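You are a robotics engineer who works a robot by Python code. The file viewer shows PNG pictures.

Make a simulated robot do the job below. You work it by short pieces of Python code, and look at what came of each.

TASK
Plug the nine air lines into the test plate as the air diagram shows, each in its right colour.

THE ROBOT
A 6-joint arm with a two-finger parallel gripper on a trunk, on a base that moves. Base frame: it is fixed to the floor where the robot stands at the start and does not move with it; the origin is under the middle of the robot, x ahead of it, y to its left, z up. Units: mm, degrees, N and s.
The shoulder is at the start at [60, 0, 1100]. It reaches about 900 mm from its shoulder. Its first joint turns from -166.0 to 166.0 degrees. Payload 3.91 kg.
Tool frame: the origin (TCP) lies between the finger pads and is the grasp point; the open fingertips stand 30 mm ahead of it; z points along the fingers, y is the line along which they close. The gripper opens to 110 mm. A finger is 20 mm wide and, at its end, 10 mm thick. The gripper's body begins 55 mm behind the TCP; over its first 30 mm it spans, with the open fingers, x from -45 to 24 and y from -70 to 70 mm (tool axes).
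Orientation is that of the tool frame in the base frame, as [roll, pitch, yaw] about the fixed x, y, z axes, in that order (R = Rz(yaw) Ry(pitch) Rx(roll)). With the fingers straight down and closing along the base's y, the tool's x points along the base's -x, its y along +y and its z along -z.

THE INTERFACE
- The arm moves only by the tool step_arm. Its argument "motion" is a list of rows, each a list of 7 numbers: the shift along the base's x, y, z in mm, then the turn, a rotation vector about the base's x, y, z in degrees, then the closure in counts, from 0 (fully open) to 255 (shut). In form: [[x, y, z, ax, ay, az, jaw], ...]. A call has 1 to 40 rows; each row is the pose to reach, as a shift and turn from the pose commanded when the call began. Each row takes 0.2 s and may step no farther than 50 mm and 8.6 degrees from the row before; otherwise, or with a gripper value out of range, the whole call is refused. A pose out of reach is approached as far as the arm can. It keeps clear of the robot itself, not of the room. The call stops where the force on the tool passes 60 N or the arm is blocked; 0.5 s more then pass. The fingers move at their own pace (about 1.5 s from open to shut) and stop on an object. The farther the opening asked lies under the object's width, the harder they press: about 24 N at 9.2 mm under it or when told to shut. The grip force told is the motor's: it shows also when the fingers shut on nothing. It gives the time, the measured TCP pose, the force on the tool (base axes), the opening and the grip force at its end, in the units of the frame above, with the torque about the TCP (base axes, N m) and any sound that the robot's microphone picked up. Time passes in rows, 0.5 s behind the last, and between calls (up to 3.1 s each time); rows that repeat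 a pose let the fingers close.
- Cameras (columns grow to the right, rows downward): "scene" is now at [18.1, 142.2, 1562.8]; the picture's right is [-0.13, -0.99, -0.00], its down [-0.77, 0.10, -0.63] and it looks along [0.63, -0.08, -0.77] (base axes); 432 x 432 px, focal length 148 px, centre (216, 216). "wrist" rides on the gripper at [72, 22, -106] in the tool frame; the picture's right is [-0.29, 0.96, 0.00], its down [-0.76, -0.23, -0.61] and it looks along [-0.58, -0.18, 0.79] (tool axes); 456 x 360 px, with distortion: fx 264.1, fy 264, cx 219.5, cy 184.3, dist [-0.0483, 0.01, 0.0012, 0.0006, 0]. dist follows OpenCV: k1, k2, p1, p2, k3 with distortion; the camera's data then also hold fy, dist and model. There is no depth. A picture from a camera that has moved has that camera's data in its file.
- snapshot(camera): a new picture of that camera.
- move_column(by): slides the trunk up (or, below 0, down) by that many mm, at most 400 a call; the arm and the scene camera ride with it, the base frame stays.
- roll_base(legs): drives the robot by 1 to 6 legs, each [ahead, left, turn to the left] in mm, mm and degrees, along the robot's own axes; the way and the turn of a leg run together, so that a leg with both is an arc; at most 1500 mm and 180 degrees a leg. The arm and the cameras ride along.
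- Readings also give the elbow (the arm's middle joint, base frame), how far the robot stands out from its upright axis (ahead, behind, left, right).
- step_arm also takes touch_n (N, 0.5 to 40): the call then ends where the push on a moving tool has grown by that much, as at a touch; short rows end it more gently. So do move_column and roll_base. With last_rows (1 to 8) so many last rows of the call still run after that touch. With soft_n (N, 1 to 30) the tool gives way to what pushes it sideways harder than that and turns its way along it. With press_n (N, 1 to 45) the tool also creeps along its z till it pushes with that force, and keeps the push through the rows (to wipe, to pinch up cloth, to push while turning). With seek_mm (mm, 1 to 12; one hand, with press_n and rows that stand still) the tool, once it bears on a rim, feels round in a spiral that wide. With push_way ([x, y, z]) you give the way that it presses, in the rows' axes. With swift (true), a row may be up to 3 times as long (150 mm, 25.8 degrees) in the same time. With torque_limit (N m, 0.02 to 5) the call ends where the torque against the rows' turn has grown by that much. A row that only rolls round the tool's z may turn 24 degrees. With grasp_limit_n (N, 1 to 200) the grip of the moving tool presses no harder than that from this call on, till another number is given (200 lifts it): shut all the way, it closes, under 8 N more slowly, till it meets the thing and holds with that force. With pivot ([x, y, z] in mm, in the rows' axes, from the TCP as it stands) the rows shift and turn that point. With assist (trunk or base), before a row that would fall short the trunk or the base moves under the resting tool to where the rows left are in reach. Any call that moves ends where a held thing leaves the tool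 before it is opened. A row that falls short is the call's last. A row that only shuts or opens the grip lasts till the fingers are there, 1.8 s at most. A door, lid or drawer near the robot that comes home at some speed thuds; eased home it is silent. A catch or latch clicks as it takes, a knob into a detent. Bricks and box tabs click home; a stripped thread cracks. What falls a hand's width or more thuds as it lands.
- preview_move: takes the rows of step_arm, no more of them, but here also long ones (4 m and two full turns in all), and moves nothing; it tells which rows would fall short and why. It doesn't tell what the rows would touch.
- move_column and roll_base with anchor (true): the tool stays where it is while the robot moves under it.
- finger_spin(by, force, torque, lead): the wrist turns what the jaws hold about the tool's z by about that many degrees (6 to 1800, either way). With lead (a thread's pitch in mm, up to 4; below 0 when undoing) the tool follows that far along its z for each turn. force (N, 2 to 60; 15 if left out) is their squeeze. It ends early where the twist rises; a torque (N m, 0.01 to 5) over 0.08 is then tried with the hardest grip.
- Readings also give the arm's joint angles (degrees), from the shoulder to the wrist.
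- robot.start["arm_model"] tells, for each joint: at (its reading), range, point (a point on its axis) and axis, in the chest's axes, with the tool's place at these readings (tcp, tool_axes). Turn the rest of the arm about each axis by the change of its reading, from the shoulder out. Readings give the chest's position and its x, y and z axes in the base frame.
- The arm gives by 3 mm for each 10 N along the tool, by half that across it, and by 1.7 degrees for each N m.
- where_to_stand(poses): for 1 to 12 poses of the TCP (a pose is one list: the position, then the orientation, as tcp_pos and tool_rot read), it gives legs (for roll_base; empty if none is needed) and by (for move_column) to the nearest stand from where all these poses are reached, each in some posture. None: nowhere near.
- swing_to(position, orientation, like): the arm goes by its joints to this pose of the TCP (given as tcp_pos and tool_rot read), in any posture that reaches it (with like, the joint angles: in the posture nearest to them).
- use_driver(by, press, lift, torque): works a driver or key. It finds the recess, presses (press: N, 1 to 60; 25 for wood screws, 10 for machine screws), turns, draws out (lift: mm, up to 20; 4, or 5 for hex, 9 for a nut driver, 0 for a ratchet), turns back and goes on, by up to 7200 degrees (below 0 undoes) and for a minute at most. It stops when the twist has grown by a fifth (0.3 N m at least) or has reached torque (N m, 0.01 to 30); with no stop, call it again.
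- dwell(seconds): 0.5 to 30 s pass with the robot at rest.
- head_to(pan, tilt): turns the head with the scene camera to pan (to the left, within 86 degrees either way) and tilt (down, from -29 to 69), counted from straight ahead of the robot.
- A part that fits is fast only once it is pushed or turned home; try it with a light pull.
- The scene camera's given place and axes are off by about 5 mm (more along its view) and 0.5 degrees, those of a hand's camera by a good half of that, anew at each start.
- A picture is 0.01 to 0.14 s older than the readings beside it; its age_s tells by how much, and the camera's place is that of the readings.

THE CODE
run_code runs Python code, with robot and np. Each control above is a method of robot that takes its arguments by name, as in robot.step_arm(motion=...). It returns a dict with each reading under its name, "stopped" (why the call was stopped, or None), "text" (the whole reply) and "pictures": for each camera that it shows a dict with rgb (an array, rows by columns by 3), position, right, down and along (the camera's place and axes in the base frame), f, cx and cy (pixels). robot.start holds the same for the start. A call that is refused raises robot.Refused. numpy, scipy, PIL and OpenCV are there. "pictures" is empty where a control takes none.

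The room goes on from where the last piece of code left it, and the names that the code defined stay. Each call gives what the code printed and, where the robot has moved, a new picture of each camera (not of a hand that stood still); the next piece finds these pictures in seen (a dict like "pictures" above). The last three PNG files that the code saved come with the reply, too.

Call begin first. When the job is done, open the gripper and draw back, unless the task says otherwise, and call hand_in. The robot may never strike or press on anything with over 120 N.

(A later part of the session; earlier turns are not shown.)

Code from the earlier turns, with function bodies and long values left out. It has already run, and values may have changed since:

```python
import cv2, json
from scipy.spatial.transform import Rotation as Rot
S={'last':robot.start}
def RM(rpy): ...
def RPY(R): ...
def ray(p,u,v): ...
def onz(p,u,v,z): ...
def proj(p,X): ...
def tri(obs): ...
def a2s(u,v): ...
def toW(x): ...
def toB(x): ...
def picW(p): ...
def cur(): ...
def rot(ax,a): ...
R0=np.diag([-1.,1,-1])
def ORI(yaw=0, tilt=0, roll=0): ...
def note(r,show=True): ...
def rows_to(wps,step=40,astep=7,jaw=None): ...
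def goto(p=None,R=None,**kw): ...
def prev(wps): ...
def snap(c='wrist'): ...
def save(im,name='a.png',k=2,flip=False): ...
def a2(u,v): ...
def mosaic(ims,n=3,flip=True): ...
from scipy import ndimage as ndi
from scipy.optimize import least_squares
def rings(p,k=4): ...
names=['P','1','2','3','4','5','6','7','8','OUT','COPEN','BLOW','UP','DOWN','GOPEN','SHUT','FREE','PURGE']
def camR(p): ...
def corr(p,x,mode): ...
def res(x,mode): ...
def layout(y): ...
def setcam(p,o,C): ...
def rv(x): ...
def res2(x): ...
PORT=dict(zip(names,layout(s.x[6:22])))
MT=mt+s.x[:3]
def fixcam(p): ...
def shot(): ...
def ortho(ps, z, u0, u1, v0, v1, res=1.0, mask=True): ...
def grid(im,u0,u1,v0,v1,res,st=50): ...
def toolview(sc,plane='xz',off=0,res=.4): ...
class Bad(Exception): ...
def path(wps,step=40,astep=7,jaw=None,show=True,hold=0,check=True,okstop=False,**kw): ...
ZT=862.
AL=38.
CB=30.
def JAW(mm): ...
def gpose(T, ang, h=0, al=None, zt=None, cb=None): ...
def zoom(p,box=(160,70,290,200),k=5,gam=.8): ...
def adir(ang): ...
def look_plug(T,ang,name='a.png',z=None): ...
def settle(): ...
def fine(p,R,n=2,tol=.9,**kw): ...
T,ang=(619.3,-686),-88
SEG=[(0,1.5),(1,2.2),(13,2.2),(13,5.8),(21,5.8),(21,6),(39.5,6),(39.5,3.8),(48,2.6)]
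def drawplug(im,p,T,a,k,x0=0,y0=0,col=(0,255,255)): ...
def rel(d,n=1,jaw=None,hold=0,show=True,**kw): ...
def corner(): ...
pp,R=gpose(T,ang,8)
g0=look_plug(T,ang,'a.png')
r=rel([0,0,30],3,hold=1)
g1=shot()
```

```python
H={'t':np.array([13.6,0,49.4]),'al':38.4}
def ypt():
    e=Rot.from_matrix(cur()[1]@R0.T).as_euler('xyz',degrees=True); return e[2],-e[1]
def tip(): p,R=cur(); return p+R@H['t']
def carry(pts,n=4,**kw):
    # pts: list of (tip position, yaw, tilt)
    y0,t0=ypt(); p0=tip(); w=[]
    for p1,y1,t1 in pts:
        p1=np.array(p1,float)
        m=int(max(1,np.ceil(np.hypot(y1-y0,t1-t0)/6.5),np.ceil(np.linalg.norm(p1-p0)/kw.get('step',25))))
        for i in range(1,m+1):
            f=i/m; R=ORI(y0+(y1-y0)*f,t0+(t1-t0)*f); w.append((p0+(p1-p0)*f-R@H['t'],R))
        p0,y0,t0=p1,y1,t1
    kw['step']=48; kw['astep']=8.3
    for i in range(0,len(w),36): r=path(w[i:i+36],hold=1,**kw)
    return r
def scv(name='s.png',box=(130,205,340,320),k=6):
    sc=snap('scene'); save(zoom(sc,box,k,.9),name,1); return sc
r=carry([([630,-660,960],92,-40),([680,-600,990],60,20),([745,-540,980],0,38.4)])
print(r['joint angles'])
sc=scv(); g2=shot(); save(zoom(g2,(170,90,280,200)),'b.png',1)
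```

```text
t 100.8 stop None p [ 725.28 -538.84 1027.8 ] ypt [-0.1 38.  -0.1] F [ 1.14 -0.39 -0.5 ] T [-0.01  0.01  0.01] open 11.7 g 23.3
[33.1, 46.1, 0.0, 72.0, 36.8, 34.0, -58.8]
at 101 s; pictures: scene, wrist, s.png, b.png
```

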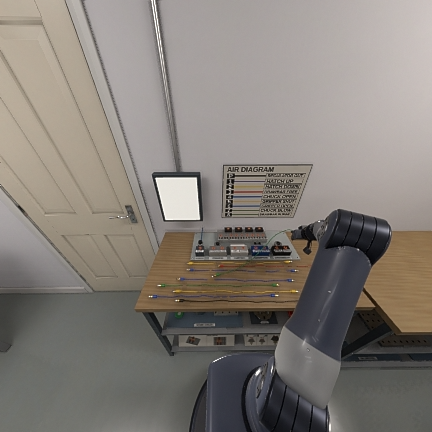

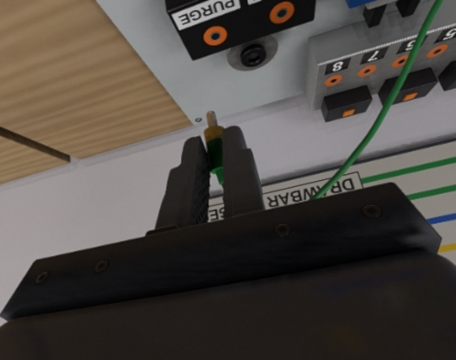

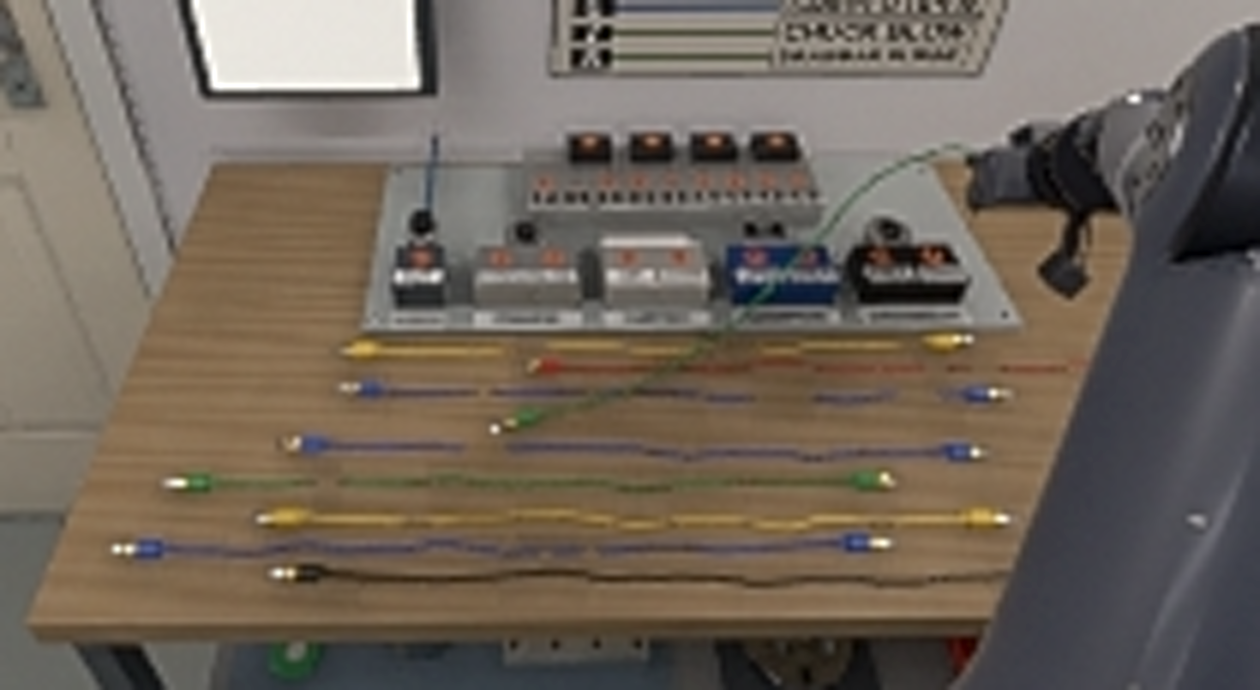

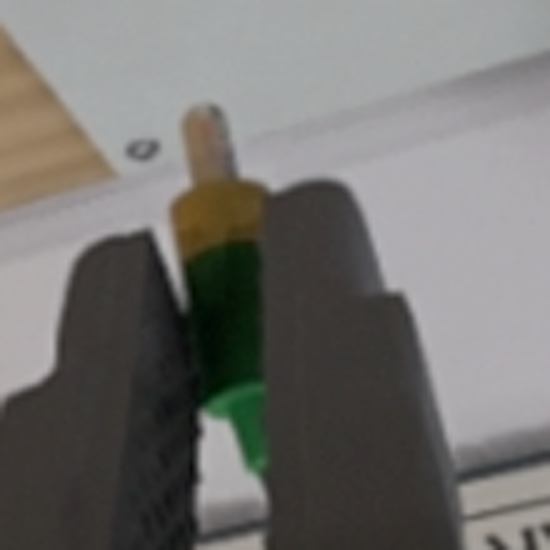

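```python
PP=np.array([PORT[n] for n in names])
def pnp(p,verbose=True):
    ob=[]
    for u,v,a,b in rings(p):
        d=np.linalg.norm(proj(p,PP)-[u,v],axis=1); i=d.argmin()
        if d[i]<5: ob.append((i,u,v))
    if not ob: 
        if verbose: print('no rings')
        return p
    C=camR(p)
    def mk(x):
        q=setcam(p,p['position']+x[:3],rv(x[3:])@C); q['tR']=rv(x[3:])@p['tR']; q['tp']=q['position']-q['tR']@MT; return q
    def f(x):
        q=mk(x); return np.r_[x[:3]/.6,x[3:]/.08,np.concatenate([proj(q,PP[i])[0]-[u,v] for i,u,v in ob])/.15]
    s=least_squares(f,np.zeros(6),loss='soft_l1',f_scale=2)
    if verbose: print('pnp',[names[i] for i,_,_ in ob],s.x,'res',np.abs(s.fun[6:]).max().round(1))
    return mk(s.x)
def haxis(): a=np.radians(H['al']); return np.array([np.sin(a),0,np.cos(a)])
def look_port(n,name='a.png',ret=False):
    p=pnp(shot()); t=p['tp']+p['tR']@H['t']; a=p['tR']@haxis()
    print('tip-port',t-PORT[n],'axis',a)
    box=(160,70,270,180); im0=zoom(p,box,5,.7); im=im0.copy(); drawplug(im,p,t,a,5,*box[:2])
    for r_ in(9,3.5):
        c=proj(p,[PORT[n]+r_*np.array([np.cos(x),np.sin(x),0]) for x in np.linspace(0,2*np.pi,30)])
        cv2.polylines(im,[np.round(((c-box[:2]+.5)*5-.5)*8).astype(np.int32)],False,(255,255,255),1,cv2.LINE_AA,3)
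    if name: save(np.hstack([im0,im]),name,1)
    return (t-PORT[n],np.hstack([im0,im])) if ret else t-PORT[n]
n='PURGE'
r=carry([(PORT[n]+[0,0,30],0,38.4)])
R=ORI(0,H['al']); fine(PORT[n]+[0,0,8]-R@H['t'],R)
e=look_port(n)
```

```text
t 101.8 stop None p [ 746.12 -527.95  980.6 ] ypt [ 0.1 38.4 -0. ] F [-0.7   0.49  0.6 ] T [-0.02 -0.04  0.  ] open 11.7 g 23.8
t 103.0 stop None p [ 746.82 -528.02  961.5 ] ypt [ 0.1 38.4 -0. ] F [-0.19  0.05 -1.1 ] T [-0.01 -0.01  0.01] open 11.7 g 24.0
pnp ['SHUT', 'FREE', 'PURGE'] [ 0.94 -0.05 -0.82 -0.01  0.01 -0.01] res 0.9
tip-port [ 1.64 -0.58  8.82] axis [ 0. -0. -1.]
at 103 s; pictures: scene, wrist, a.png
```

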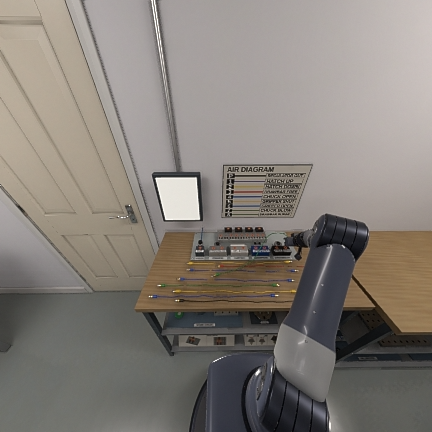

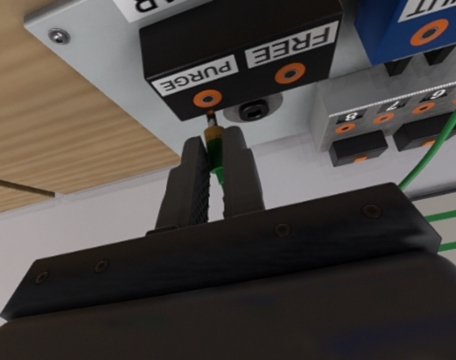

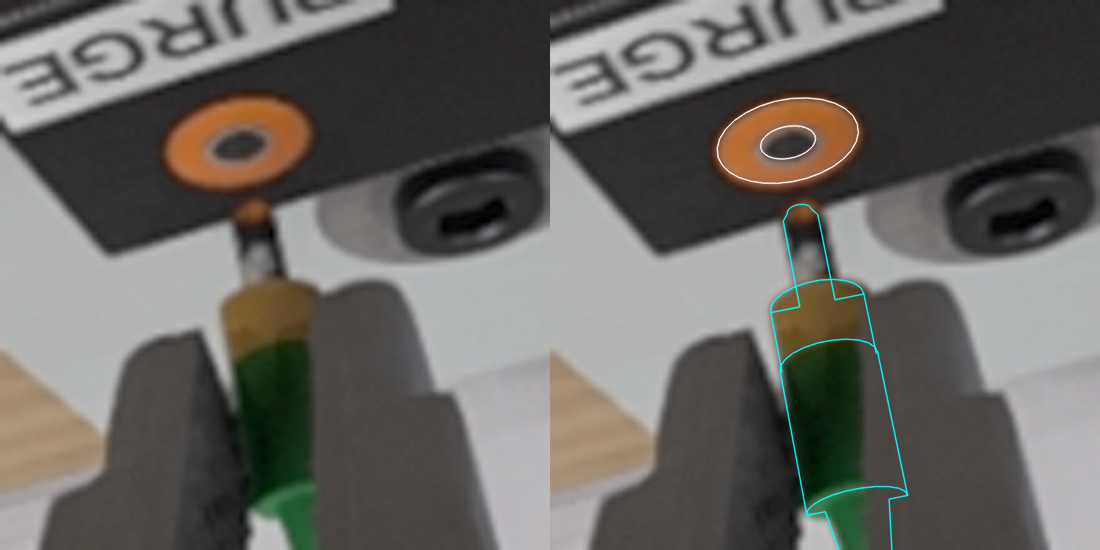

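```python
H['t']=np.array([13.6,0.2,49.6])
r=rel([-1.6,0.4,-6],2,hold=2)
e=look_port(n,'a.png')
if np.hypot(*e[:2])>.5: rel([-e[0],-e[1],0],1,hold=1); e=look_port(n,'a.png')
r=rel([0,0,-12],12,touch_n=5)
e=look_port(n,'b.png')
```

```text
t 103.9 stop None p [ 746.1 -526.4  955.5] ypt [ 0.  38.4 -0. ] F [ 0.29 -0.49  0.9 ] T [-0.   -0.01  0.01] open 11.7 g 24.0
pnp ['SHUT', 'FREE', 'PURGE'] [ 0.86 -0.16 -0.61  0.03  0.01 -0.  ] res 1.8
tip-port [0.94 0.25 2.59] axis [ 0. -0. -1.]
t 104.7 stop None p [ 746.12 -527.95  955.4 ] ypt [ 0.1 38.4 -0. ] F [ 0.07 -0.12 -0.6 ] T [ 0.02 -0.01 -0.01] open 11.7 g 23.9
pnp ['SHUT', 'FREE'] [-0.09  0.06 -0.49  0.    0.02 -0.01] res 0.2
tip-port [-0.27 -0.24  2.82] axis [-0. -0. -1.]
t 107.5 stop stopped in row 11: the force on the tool changed by as much as was asked; the commanded pose now lies on the row's line, as far along as the tool got p [ 745.83 -527.46  945.8 ] ypt [ 0.1 38.5 -0.3] F [ 1.38 -0.25 -2.2 ] T [-0.03  0.05  0.02] open 11.7 g 23.7
pnp ['FREE'] [ 0.04 -0.16  0.02 -0.   -0.   -0.01] res 0.0
tip-port [-0.3  -0.56 -6.45] axis [ 0. -0. -1.]
at 107 s; pictures: scene, wrist, a.png, b.png
```

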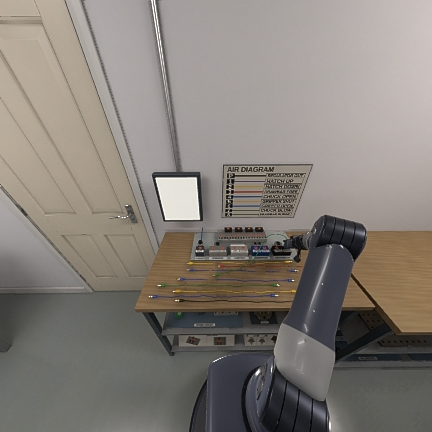

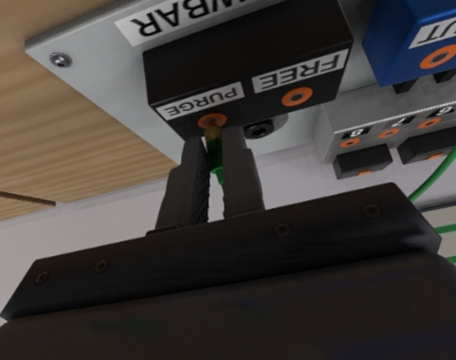

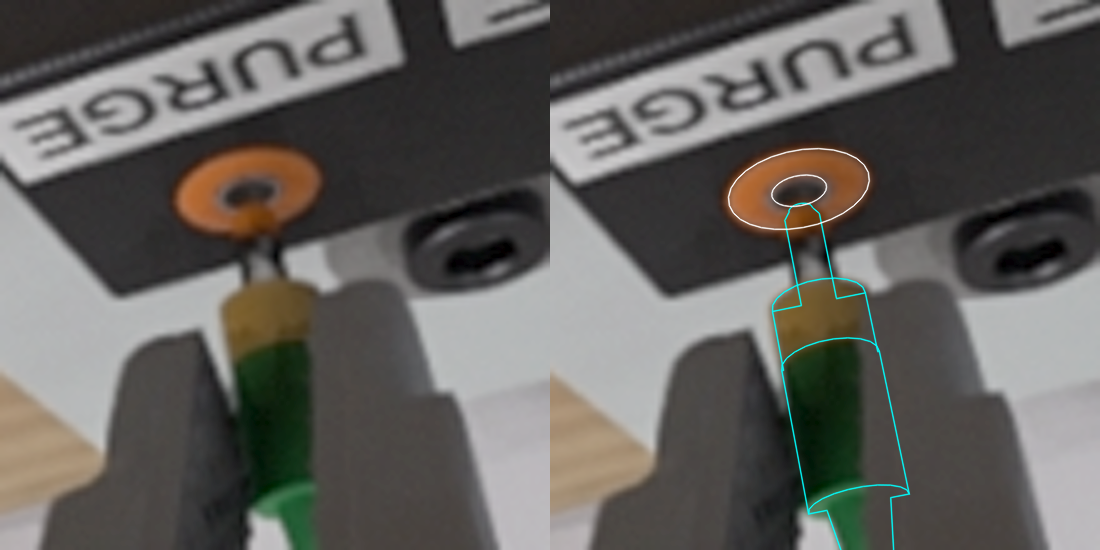

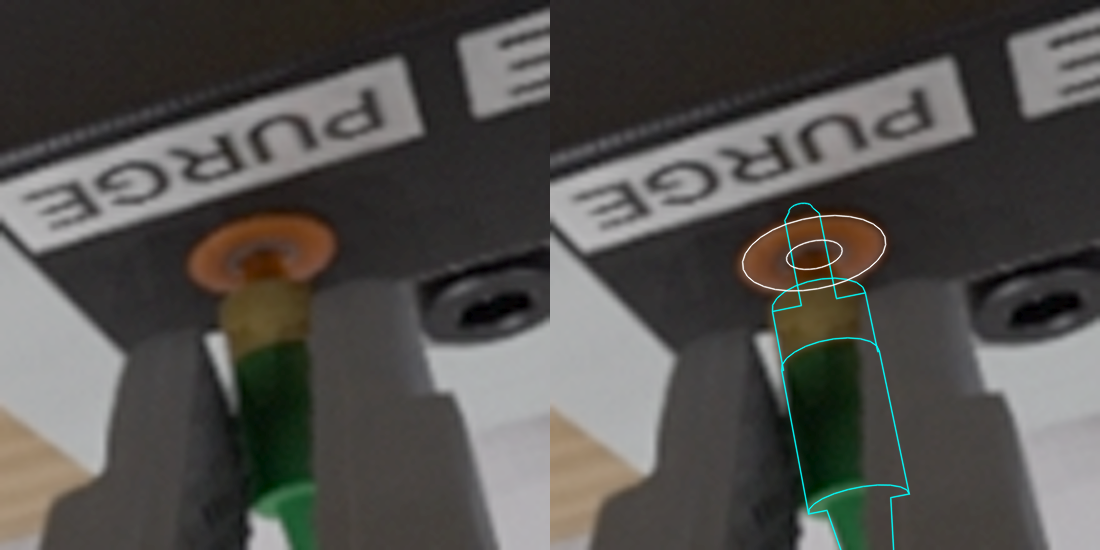

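```python
def note(r,show=True):
    S['last']=r
    if show:
        p,R=cur(); e=Rot.from_matrix(R@R0.T).as_euler('xyz',degrees=True)
        print('t',r['time'],'STOP' if r['stopped'] else '',(r['stopped'] or '')[:48],'p',p,'ypt',np.array([e[2],-e[1],e[0]]),'F',toW(r['contact_force']),'open',r['opening'],'g',r['grasp_force'])
    for l in r['text'].split('\n'):
        if any(w in l.lower() for w in('sound','heard','click','thud','microph')): print('   >>',l)
    return r
for i in range(4):
    r=rel([0,0,-2],2,touch_n=20,hold=1)
    if r['stopped']: break
print(r['text'])
e=look_port(n,'b.png')
```

```text
t 108.2   p [ 745.73 -527.44  945.8 ] ypt [ 0.3 38.6 -0.1] F [ 1.33 -0.44 -1.4 ] open 11.7 g 24.1
t 109.0   p [ 745.63 -527.41  945.8 ] ypt [ 0.2 38.7 -0.3] F [-0.07 -0.29  3.3 ] open 11.7 g 23.9
t 110.0   p [ 746.46 -527.83  944.9 ] ypt [ 0.1 38.8 -0.3] F [-0.42 -1.65  4.4 ] open 11.7 g 23.9
t 110.8   p [ 746.36 -527.8   944.4 ] ypt [ 0.1 38.8 -0.3] F [ 0.26 -1.    8.2 ] open 11.7 g 24.4
time: 110.8
tcp_pos: [853.6, -327.1, 944.4]
tool_rot: [-179.7, 38.8, -165.6]
contact_force: [0.5, -0.9, 8.2]
ft_torque: [0.04, -0.13, 0.0]
opening: 11.7
grasp_force: 24.4
joint angles: [31.0, 55.6, 0.0, 71.7, 47.7, 25.6, -69.8]
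elbow: [486.7, -284.4, 1331.4]
joints allow a turn about the tool's z of: [240.0, -100.0]
trunk travel left (down, up): [-540.0, 50.0]
robot x, y, heading: [160.4, -219.6, 14.4]
stands out: [672.0, 296.0, 296.0, 331.0]
chest position: [159.9, -219.8, 1099.8]
chest axes: [[0.969, 0.2472, -0.0004], [-0.2472, 0.969, 0.0001], [0.0004, 0.0, 1.0]]
head pan, tilt: [0.1, 35.1]
pnp ['FREE'] [-0.15 -0.29 -0.4  -0.01  0.02 -0.01] res 0.1
tip-port [ 0.02 -0.45 -7.8 ] axis [ 0.01 -0.   -1.  ]
at 111 s; pictures: scene, wrist, b.png
```

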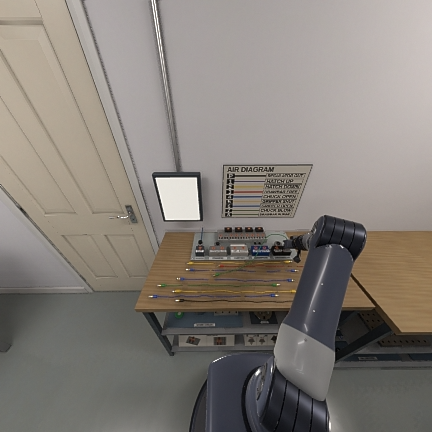

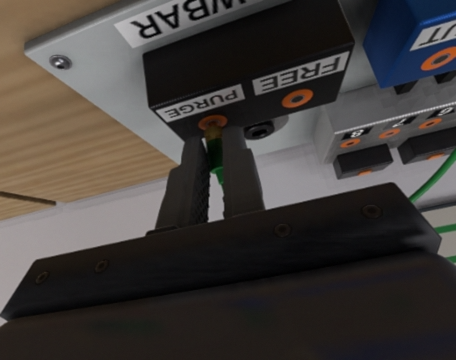

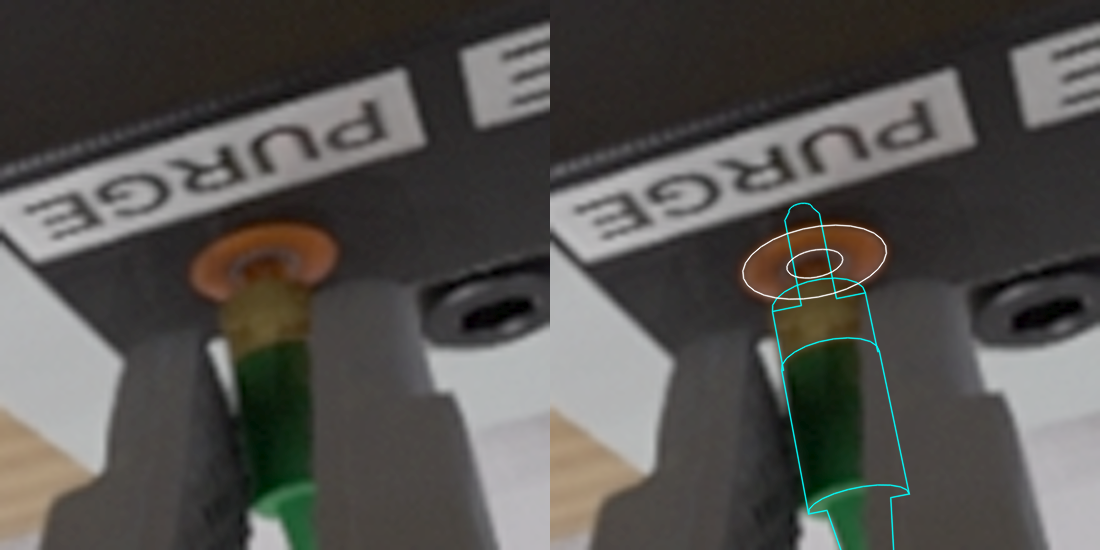

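```python
for i in range(8):
    r=rel([0,0,-2],2,touch_n=20,hold=1)
    print('   depth',(tip()-PORT[n]))
    if r['stopped'] or r['contact_force'][2]>18: break
e=look_port(n,'b.png')
```

```text
t 111.7   p [ 745.8  -527.56  943.2 ] ypt [ 0.1 39.  -0.3] F [ 0.15  0.58 10.2 ] open 11.7 g 24.1
   depth [-0.2  -0.38 -8.32]
t 112.5   p [ 745.7  -527.53  942.7 ] ypt [ 0.2 39.1 -0.1] F [-0.64  2.74 10.8 ] open 11.7 g 24.1
   depth [-0.21 -0.14 -8.79]
t 113.2   p [ 746.22 -527.15  939.  ] ypt [ 0.2 39.1 -0.2] F [-0.63  0.37  9.3 ] open 11.7 g 24.4
   >> heard: snap
   depth [  0.3    0.16 -12.49]
t 114.0   p [ 745.3  -526.29  938.9 ] ypt [ 0.2 39.1 -0.4] F [-0.39  0.1  11.5 ] open 11.7 g 24.1
   depth [ -0.62   0.84 -12.59]
t 114.8   p [ 745.1  -526.25  938.8 ] ypt [ 0.1 39.4 -0.4] F [-0.43  1.55 15.5 ] open 11.7 g 24.1
   depth [ -0.57   0.85 -12.58]
t 115.7   p [ 745.01 -526.22  938.8 ] ypt [ 0.2 39.4 -0.4] F [-2.08  1.15 18.9 ] open 11.7 g 23.9
   depth [ -0.66   0.91 -12.58]
pnp ['FREE'] [-0.06 -0.84 -0.39 -0.02  0.02 -0.03] res 0.2
tip-port [  0.03  -0.52 -13.18] axis [ 0.02 -0.01 -1.  ]
at 116 s; pictures: scene, wrist, b.png
```

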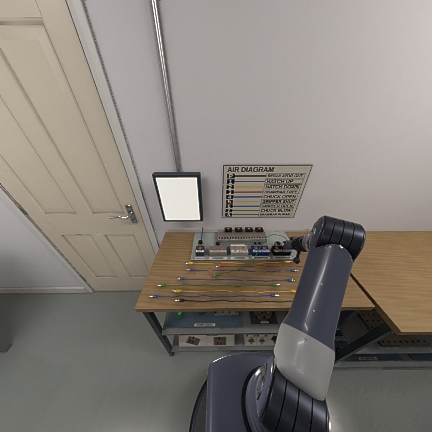

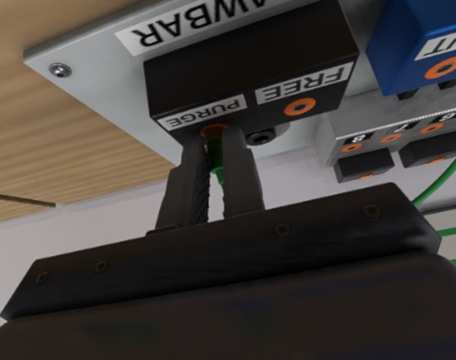

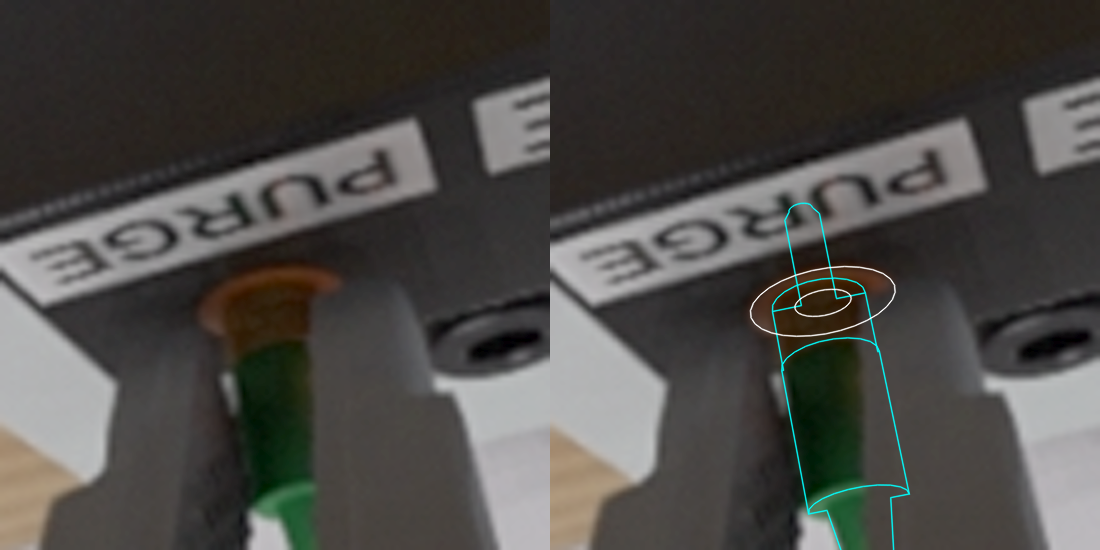

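```python
def Fz(r): return r['contact_force'][2]
def unload(target=0,show=False):
    for i in range(14):
        f=Fz(S['last'])
        if f<target+1: break
        rel([0,0,min(4,max(1,(f-target)*.5))],1,hold=2,show=False)
        if show: print(round(Fz(S['last']),1),(tip()-PORT[n]).round(1))
        if tip()[2]-PORT[n][2]>-10.5: print('CAME UP'); break
unload(-4,True)
print(S['last']['text'][:400])
```

```text
11.6 [ -0.5   0.8 -12.6]
5.2 [ -0.6   1.  -12.6]
-2.6 [ -0.7   0.9 -12.6]
-4.1 [ -0.7   1.  -12.6]
time: 118.7
tcp_pos: [852.7, -325.7, 939.2]
tool_rot: [-179.8, 38.3, -165.7]
contact_force: [2.2, -1.6, -4.1]
mean force: [2.31, -1.78, -3.94]
ft_torque: [-0.05, -0.01, -0.04]
opening: 11.7
grasp_force: 24.1
joint angles: [30.9, 56.0, 0.0, 71.5, 46.8, 25.6, -69.1]
elbow: [491.7, -286.2, 1328.2]
joints allow a turn about the tool's z of: [240.0, -100.0]
trunk travel left (down, up): [-540.0, 50.0]
at 119 s; pictures: scene, wrist
```

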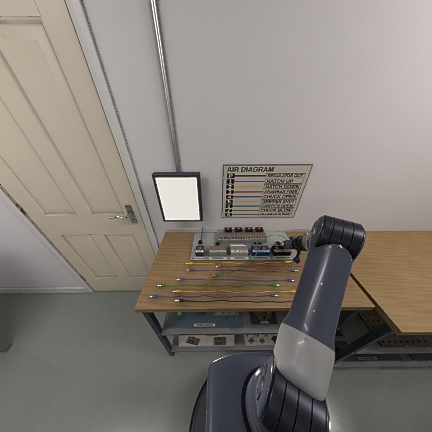

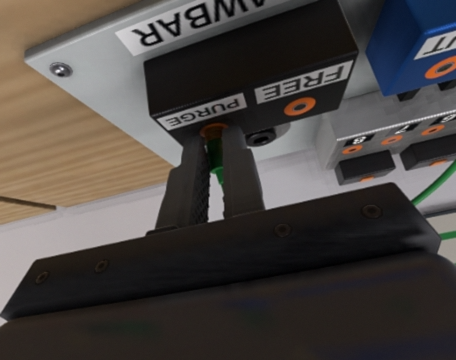

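```python
r=rel([0,0,-2],1,hold=1)
r=rel([0,0,0],1,jaw=JAW(23),hold=1)
r=rel(-cur()[1][:,2]*60,4)
r=goto([600,-480,1050],ORI(15,20),hold=1,jaw=JAW(40))
v1=shot(); save(v1['rgb'][:250],'a.png',2.2,True)
sc=scv()
```

```text
t 119.2   p [ 745.59 -526.37  939.1 ] ypt [ 0.1 38.7 -0.2] F [ 3.47 -0.57 -1.2 ] open 11.7 g 24.2
t 120.0   p [ 744.83 -526.9   937.4 ] ypt [-0.1 38.5 -0. ] F [ 0.1  -0.02  0.  ] open 23.5 g 0.1
t 121.3   p [ 707.09 -527.6   985.3 ] ypt [ 0.1 38.6 -0.2] F [-0.6   0.46 -0.1 ] open 23.5 g 0.0
t 122.7   p [ 598.82 -479.88 1051.4 ] ypt [14.8 19.8  0.2] F [-0.29  0.07  0.1 ] open 39.9 g 0.0
at 123 s; pictures: scene, wrist, a.png, s.png
```

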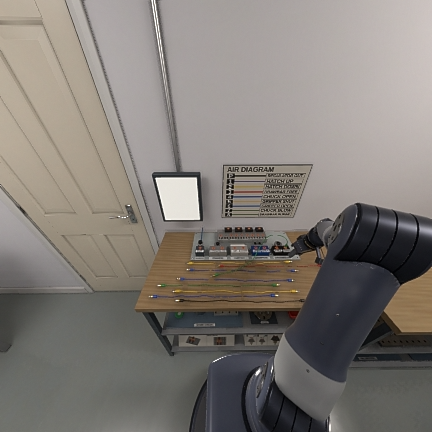

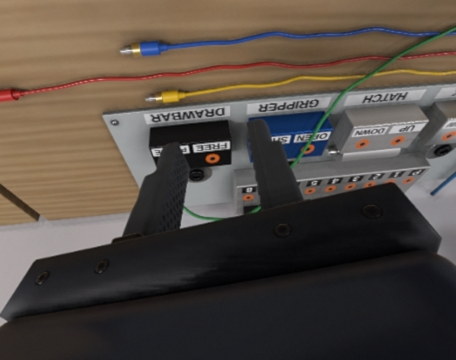

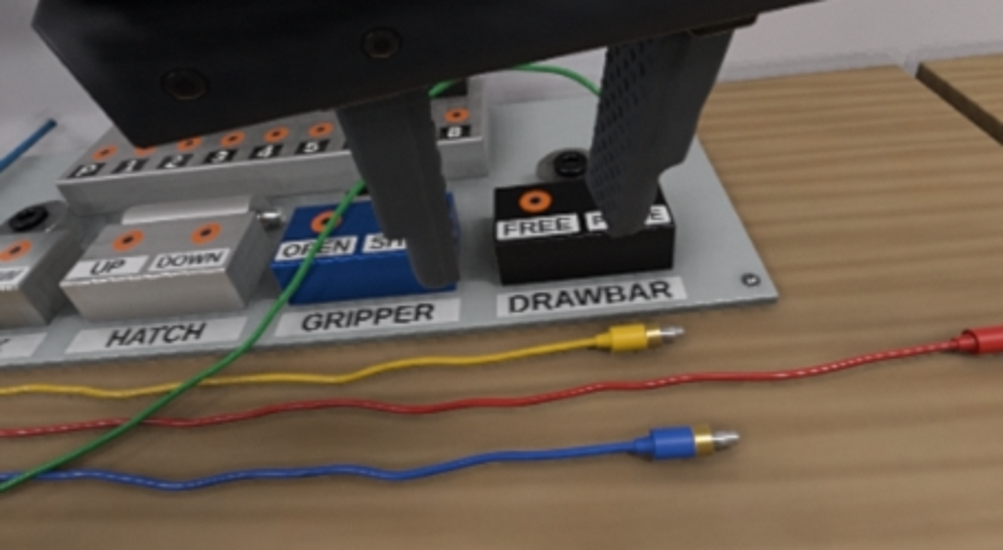

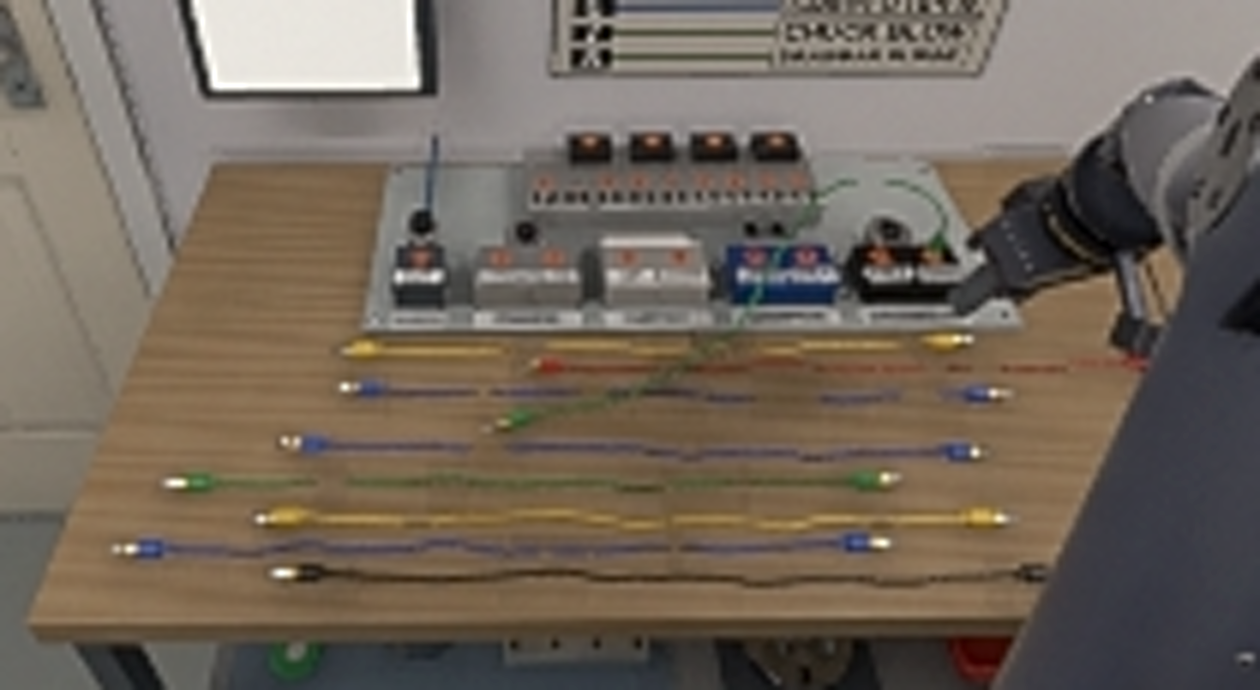

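```python
def via(p1,y1,t1,**kw):
    # empty hand, TCP to p1, interpolating yaw and tilt
    y0,t0=ypt(); p0=cur()[0]; p1=np.array(p1,float)
    m=int(max(1,np.ceil(np.hypot(y1-y0,t1-t0)/7),np.ceil(np.linalg.norm(p1-p0)/kw.pop('step',40))))
    w=[(p0+(p1-p0)*i/m,ORI(y0+(y1-y0)*i/m,t0+(t1-t0)*i/m)) for i in range(1,m+1)]
    for i in range(0,len(w),36): r=path(w[i:i+36],step=48,astep=8.3,hold=1,**kw)
    return r
def hover(T,ang,h=25,back=14,op=23):
    pp,R=gpose(T,ang,h); y=(ang-180+180)%360-180
    via(pp-back*adir(ang),y,-(90-AL),jaw=JAW(op),show=False)
    return fine(pp-back*adir(ang),R)
ZT=861.
via([560,-200,1060],-40,-20)
T,ang=(585,-72),110
hover(T,ang,40)
p=look_plug(T,ang,z=867.5)
```

```text
t 125.9   p [ 561.82 -199.14 1058.4 ] ypt [-39.8 -19.7   0.1] F [-0.07 -0.29 -0.2 ] open 39.9 g 0.1
t 129.5   p [ 605.48 -129.05  927.6 ] ypt [-70.1 -51.8  -0.1] F [-0.58 -0.26  0.2 ] open 23.5 g 0.1
at 130 s; pictures: scene, wrist, a.png
```

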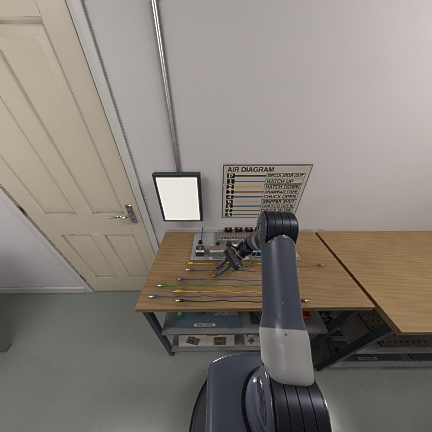

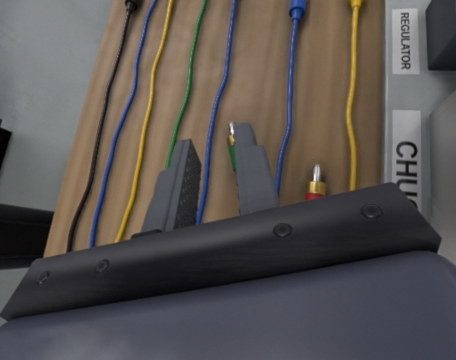

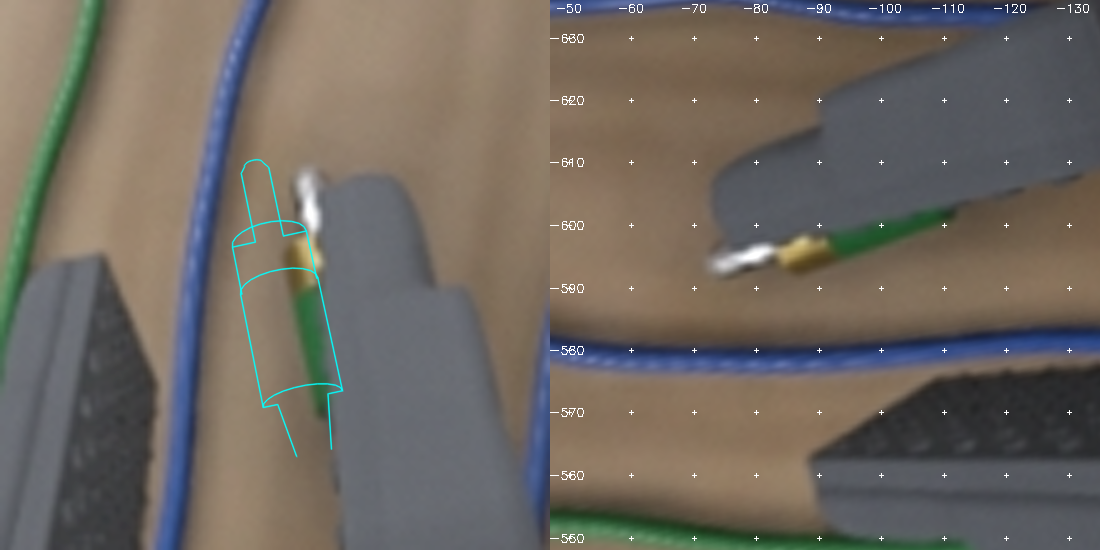

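```python
T,ang=(593.5,-72),106
hover(T,ang,20)
p=look_plug(T,ang,z=867.5)
```

```text
t 131.1   p [ 610.45 -130.63  907.2 ] ypt [-74.3 -52.2  -0.6] F [-0.02  0.32 -0.2 ] open 23.5 g 0.1
at 131 s; pictures: scene, wrist, a.png
```

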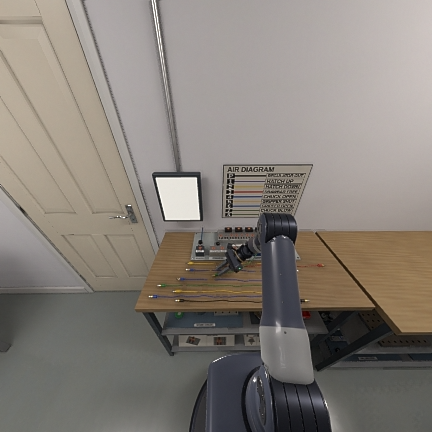

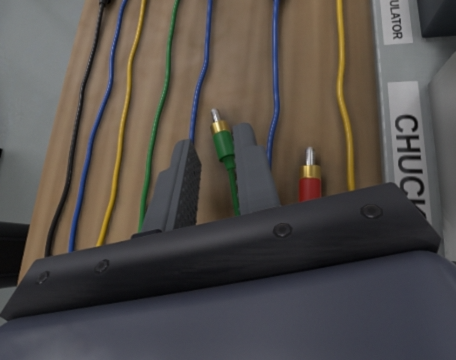

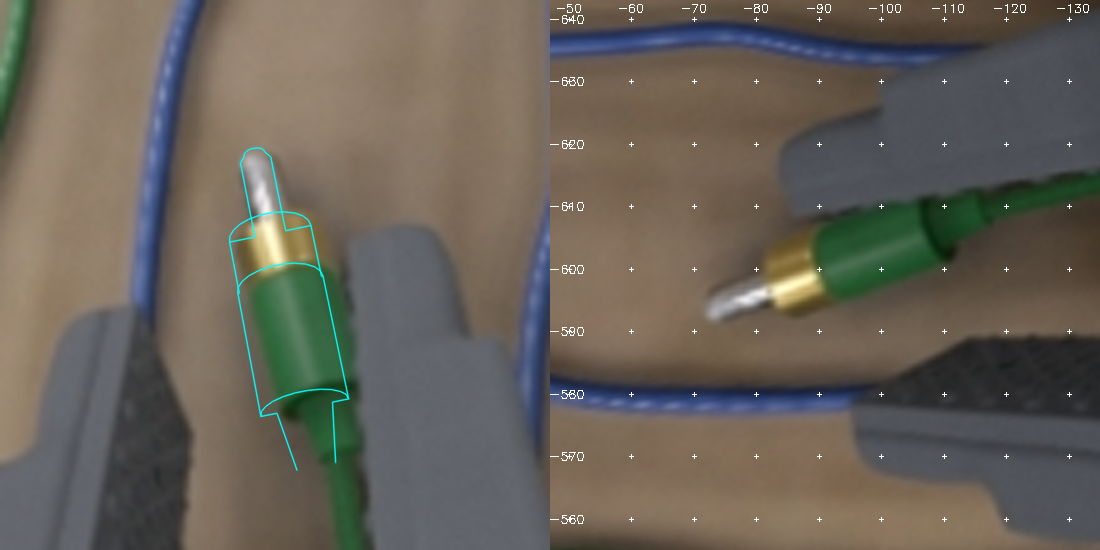

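```python
def inhand(name='b.png',p=None):
    p=shot() if p is None else p
    box=(170,90,260,190); im0=zoom(p,box,6,.7); im=im0.copy(); drawplug(im,p,p['tp']+p['tR']@H['t'],p['tR']@haxis(),6,*box[:2])
    save(np.hstack([im0,im]),name,1); return p
def grab(T,ang,op=21,side=0,lift=25):
    pp,R=gpose(T,ang,12); pp=pp+side*adir(ang+90)
    fine(pp,R,jaw=JAW(op),n=3,tol=.8)
    p=shot(); dp=p['tp']-cur()[0]
    rel([0,0,-6],2,show=False,touch_n=3,hold=1)
    if not S['last']['stopped']: r=rel([0,0,-11],11,touch_n=3,show=False)
    c=corner(); print('touch',S['last']['stopped'] is not None,'corner',c)
    if abs(c[2]-860.5)>1.8 or not S['last']['stopped']:
        look_plug(T,ang,z=867.5); raise Bad('odd touch height')
    r=rel([0,0,.4],1,jaw=255,hold=3)
    p=shot(); cz=(p['tp']+p['tR']@[-10,0,30])[2]
    t=p['tR'].T@(np.array([*T,cz+6.8])-p['tp']); t[1]=.2
    H['t']=t; H['al']=90+np.degrees(np.arcsin(p['tR'][2,2]))-0; H['al']=-np.degrees(np.arcsin(p['tR'][2,2]))
    print('H',H)
    if not 10.5<r['opening']<13: raise Bad('odd opening')
    r=rel([0,0,lift],3,hold=1,touch_n=6)
    return inhand()
T,ang=(593.3,-72),109
g=grab(T,ang,20,-1)
```

```text
t 132.6   p [ 609.76 -117.14  898.9 ] ypt [-71. -52.  -0.] F [0.27 0.24 0.4 ] open 20.5 g 0.0
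touch True corner [ 602.46 -101.41  859.85]
t 137.2   p [ 609.58 -118.23  885.9 ] ypt [-70.9 -52.2  -0.1] F [0.08 1.12 3.5 ] open 11.7 g 24.0
H {'t': array([14.71,  0.2 , 50.76]), 'al': np.float64(37.809034065215776)}
t 138.7   p [ 610.88 -116.39  911.2 ] ypt [-71.2 -52.   -0.1] F [-0.2  -0.78 -0.6 ] open 11.7 g 24.4
at 139 s; pictures: scene, wrist, b.png
```

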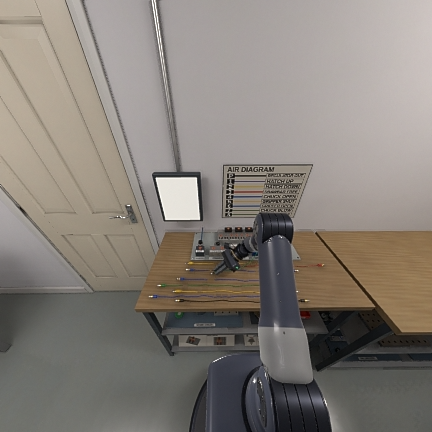

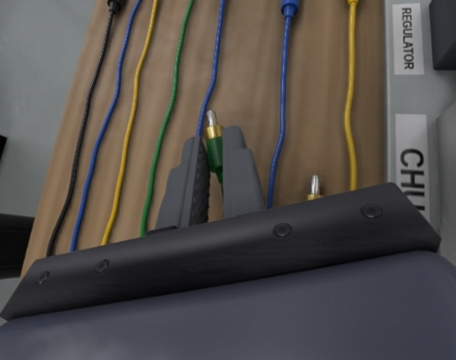

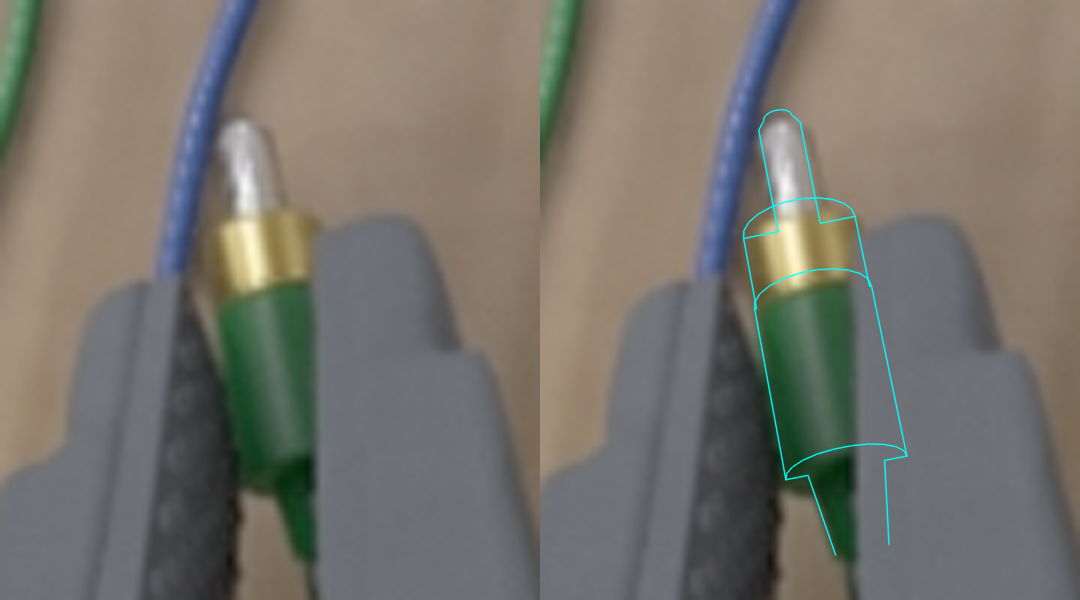

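```python
def axial(p):
    t=p['tp']+p['tR']@H['t']; a=p['tR']@haxis(); d=t-20*a-p['position']; nn=np.cross(a,d); nn/=np.linalg.norm(nn); m=np.cross(a,nn)
    if m@d>0: m=-m
    ss=np.arange(16.5,26,.1); ths=np.radians(np.arange(-35,36,7))
    X=np.array([t-s_*a+6*(np.sin(x)*nn+np.cos(x)*m) for s_ in ss for x in ths]); uv=proj(p,X).astype(np.float32)
    c=cv2.remap(p['rgb'].astype(np.float32),uv[:,0].reshape(len(ss),-1),uv[:,1].reshape(len(ss),-1),cv2.INTER_CUBIC)
    g=np.linalg.norm(ndi.gaussian_filter1d(c,4,axis=0,order=1,mode='nearest'),axis=2).mean(1)
    s_=ss[g.argmax()]; print('collar edge at',round(s_,1)); H['t']=H['t']-(s_-21)*haxis()
Hk=dict(H); H.update(t=np.array([13.6,0.2,49.6]),al=38.4); axial(g1); H.update(Hk)
axial(g); print(H); H['al']=38.
r=carry([([600,-100,950],-71,-40),([650,-220,1010],-40,15),([740,-370,1010],0,38)])
sc=scv()
```

```text
collar edge at 21.2
collar edge at 22.3
{'t': array([13.92,  0.2 , 49.73]), 'al': np.float64(37.809034065215776)}
t 143.5   p [ 717.18 -369.8  1057.3 ] ypt [ 0.8 38.1 -0.9] F [ 0.05  0.61 -0.8 ] open 11.7 g 23.5
at 143 s; pictures: scene, wrist, s.png
```

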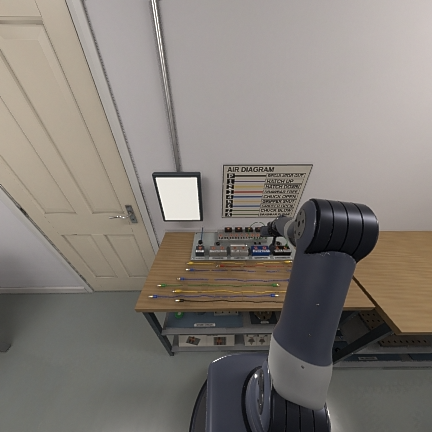

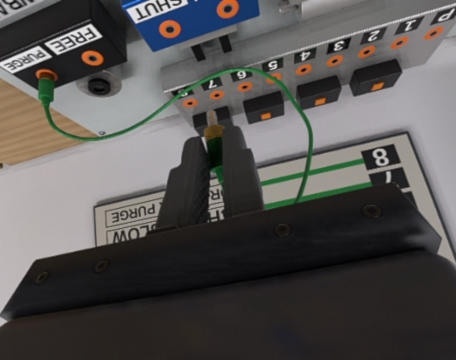

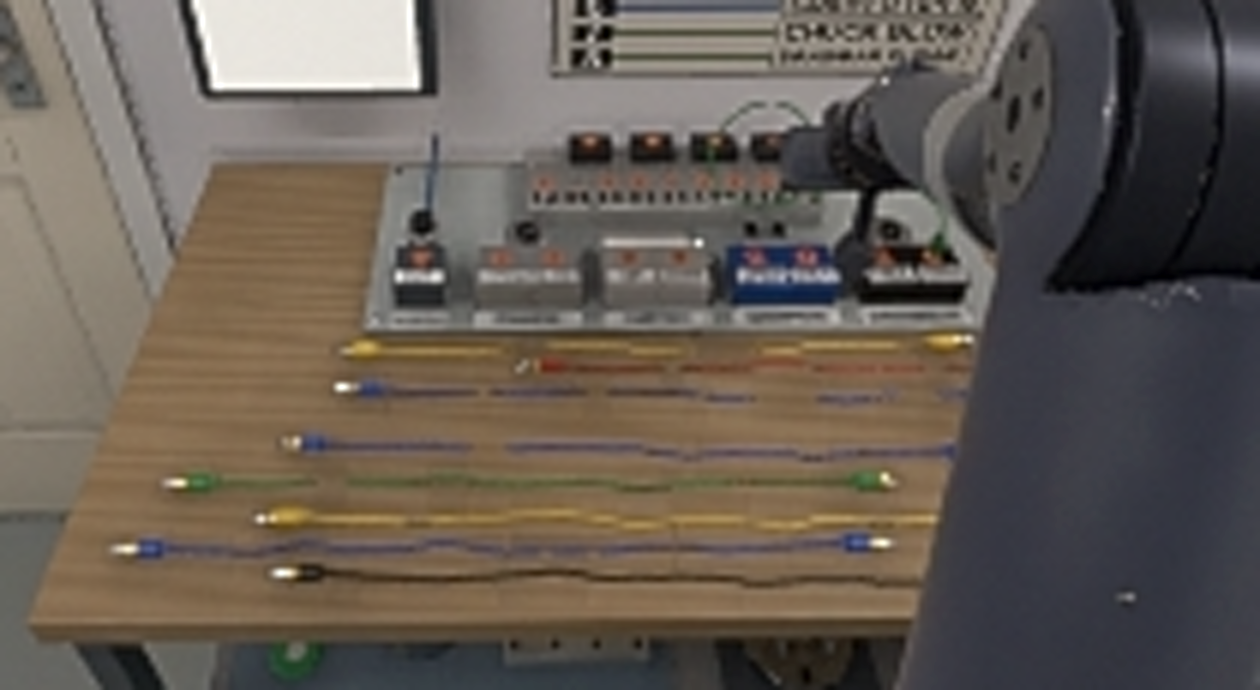

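```python
r=carry([([720,-560,1060],0,38),([760,-740,1030],-10,38)])
sc=scv(box=(170,205,380,320)); v1=shot(); save(v1['rgb'][:250],'a.png',2,True)
```

```text
t 147.3   p [ 741.89 -738.84 1075.7 ] ypt [-10.3  38.1   0.3] F [-0.15 -0.58 -0.1 ] open 11.7 g 24.1
at 147 s; pictures: scene, wrist, s.png, a.png
```

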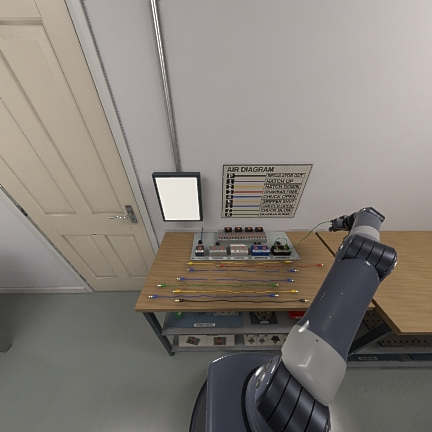

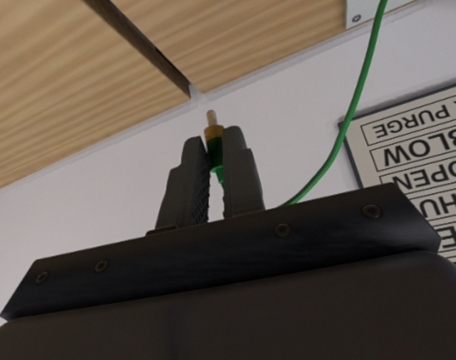

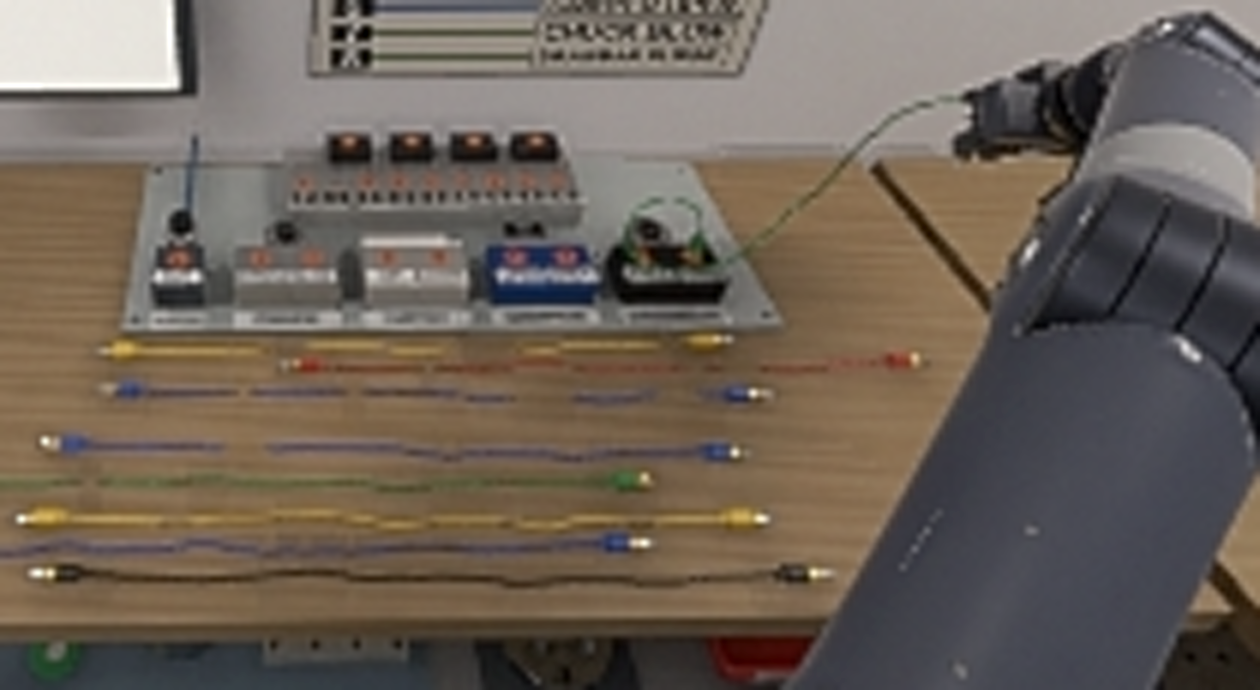

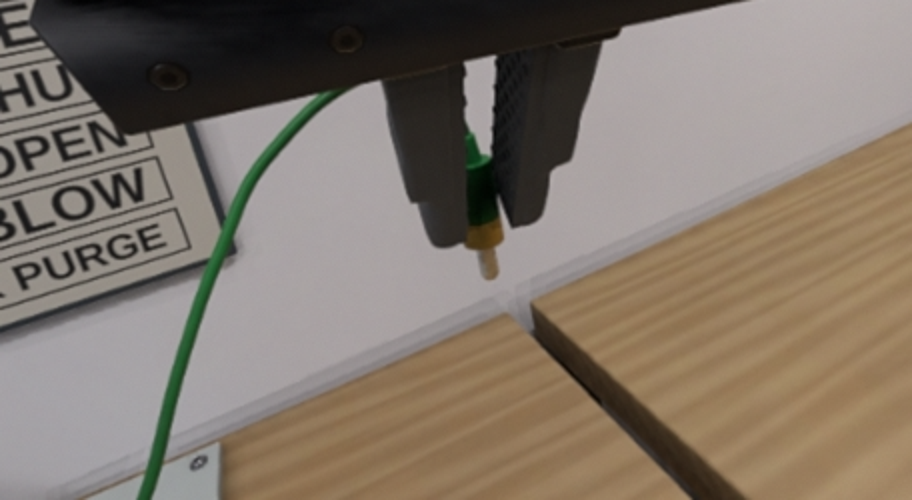

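```python
r=carry([([690,-720,1200],10,20)],touch_n=4)
sc=scv(box=(200,130,410,290),k=5)
```

```text
Traceback (most recent call last):
  File "code35", line 2, in <module>
    r=carry([([690,-720,1200],10,20)],touch_n=4)
  File "code23", line 16, in carry
    for i in range(0,len(w),36): r=path(w[i:i+36],hold=1,**kw)
                                   ~~~~^^^^^^^^^^^^^^^^^^^^^^^
  File "code18", line 9, in path
    if 'every row is in reach' not in t: raise Bad(t)
                                         ^^^^^^^^^^^^
Bad: would fall short: row 4, 5, 6, 7, 8, 9 (row 4: joint 3 at its end (1 is at the shoulder); short by 7.0 mm and 1.0 degrees; no clear posture reaches the last pose from here; it does with the base 200.0 mm ahead and 0.0 to the left; it does with the tool turned by [-9.0, -28.0, -7.0] degrees about the base axes; with assist the robot looks for a place from which the rows are in reach)
at 147 s; pictures: scene, wrist
```

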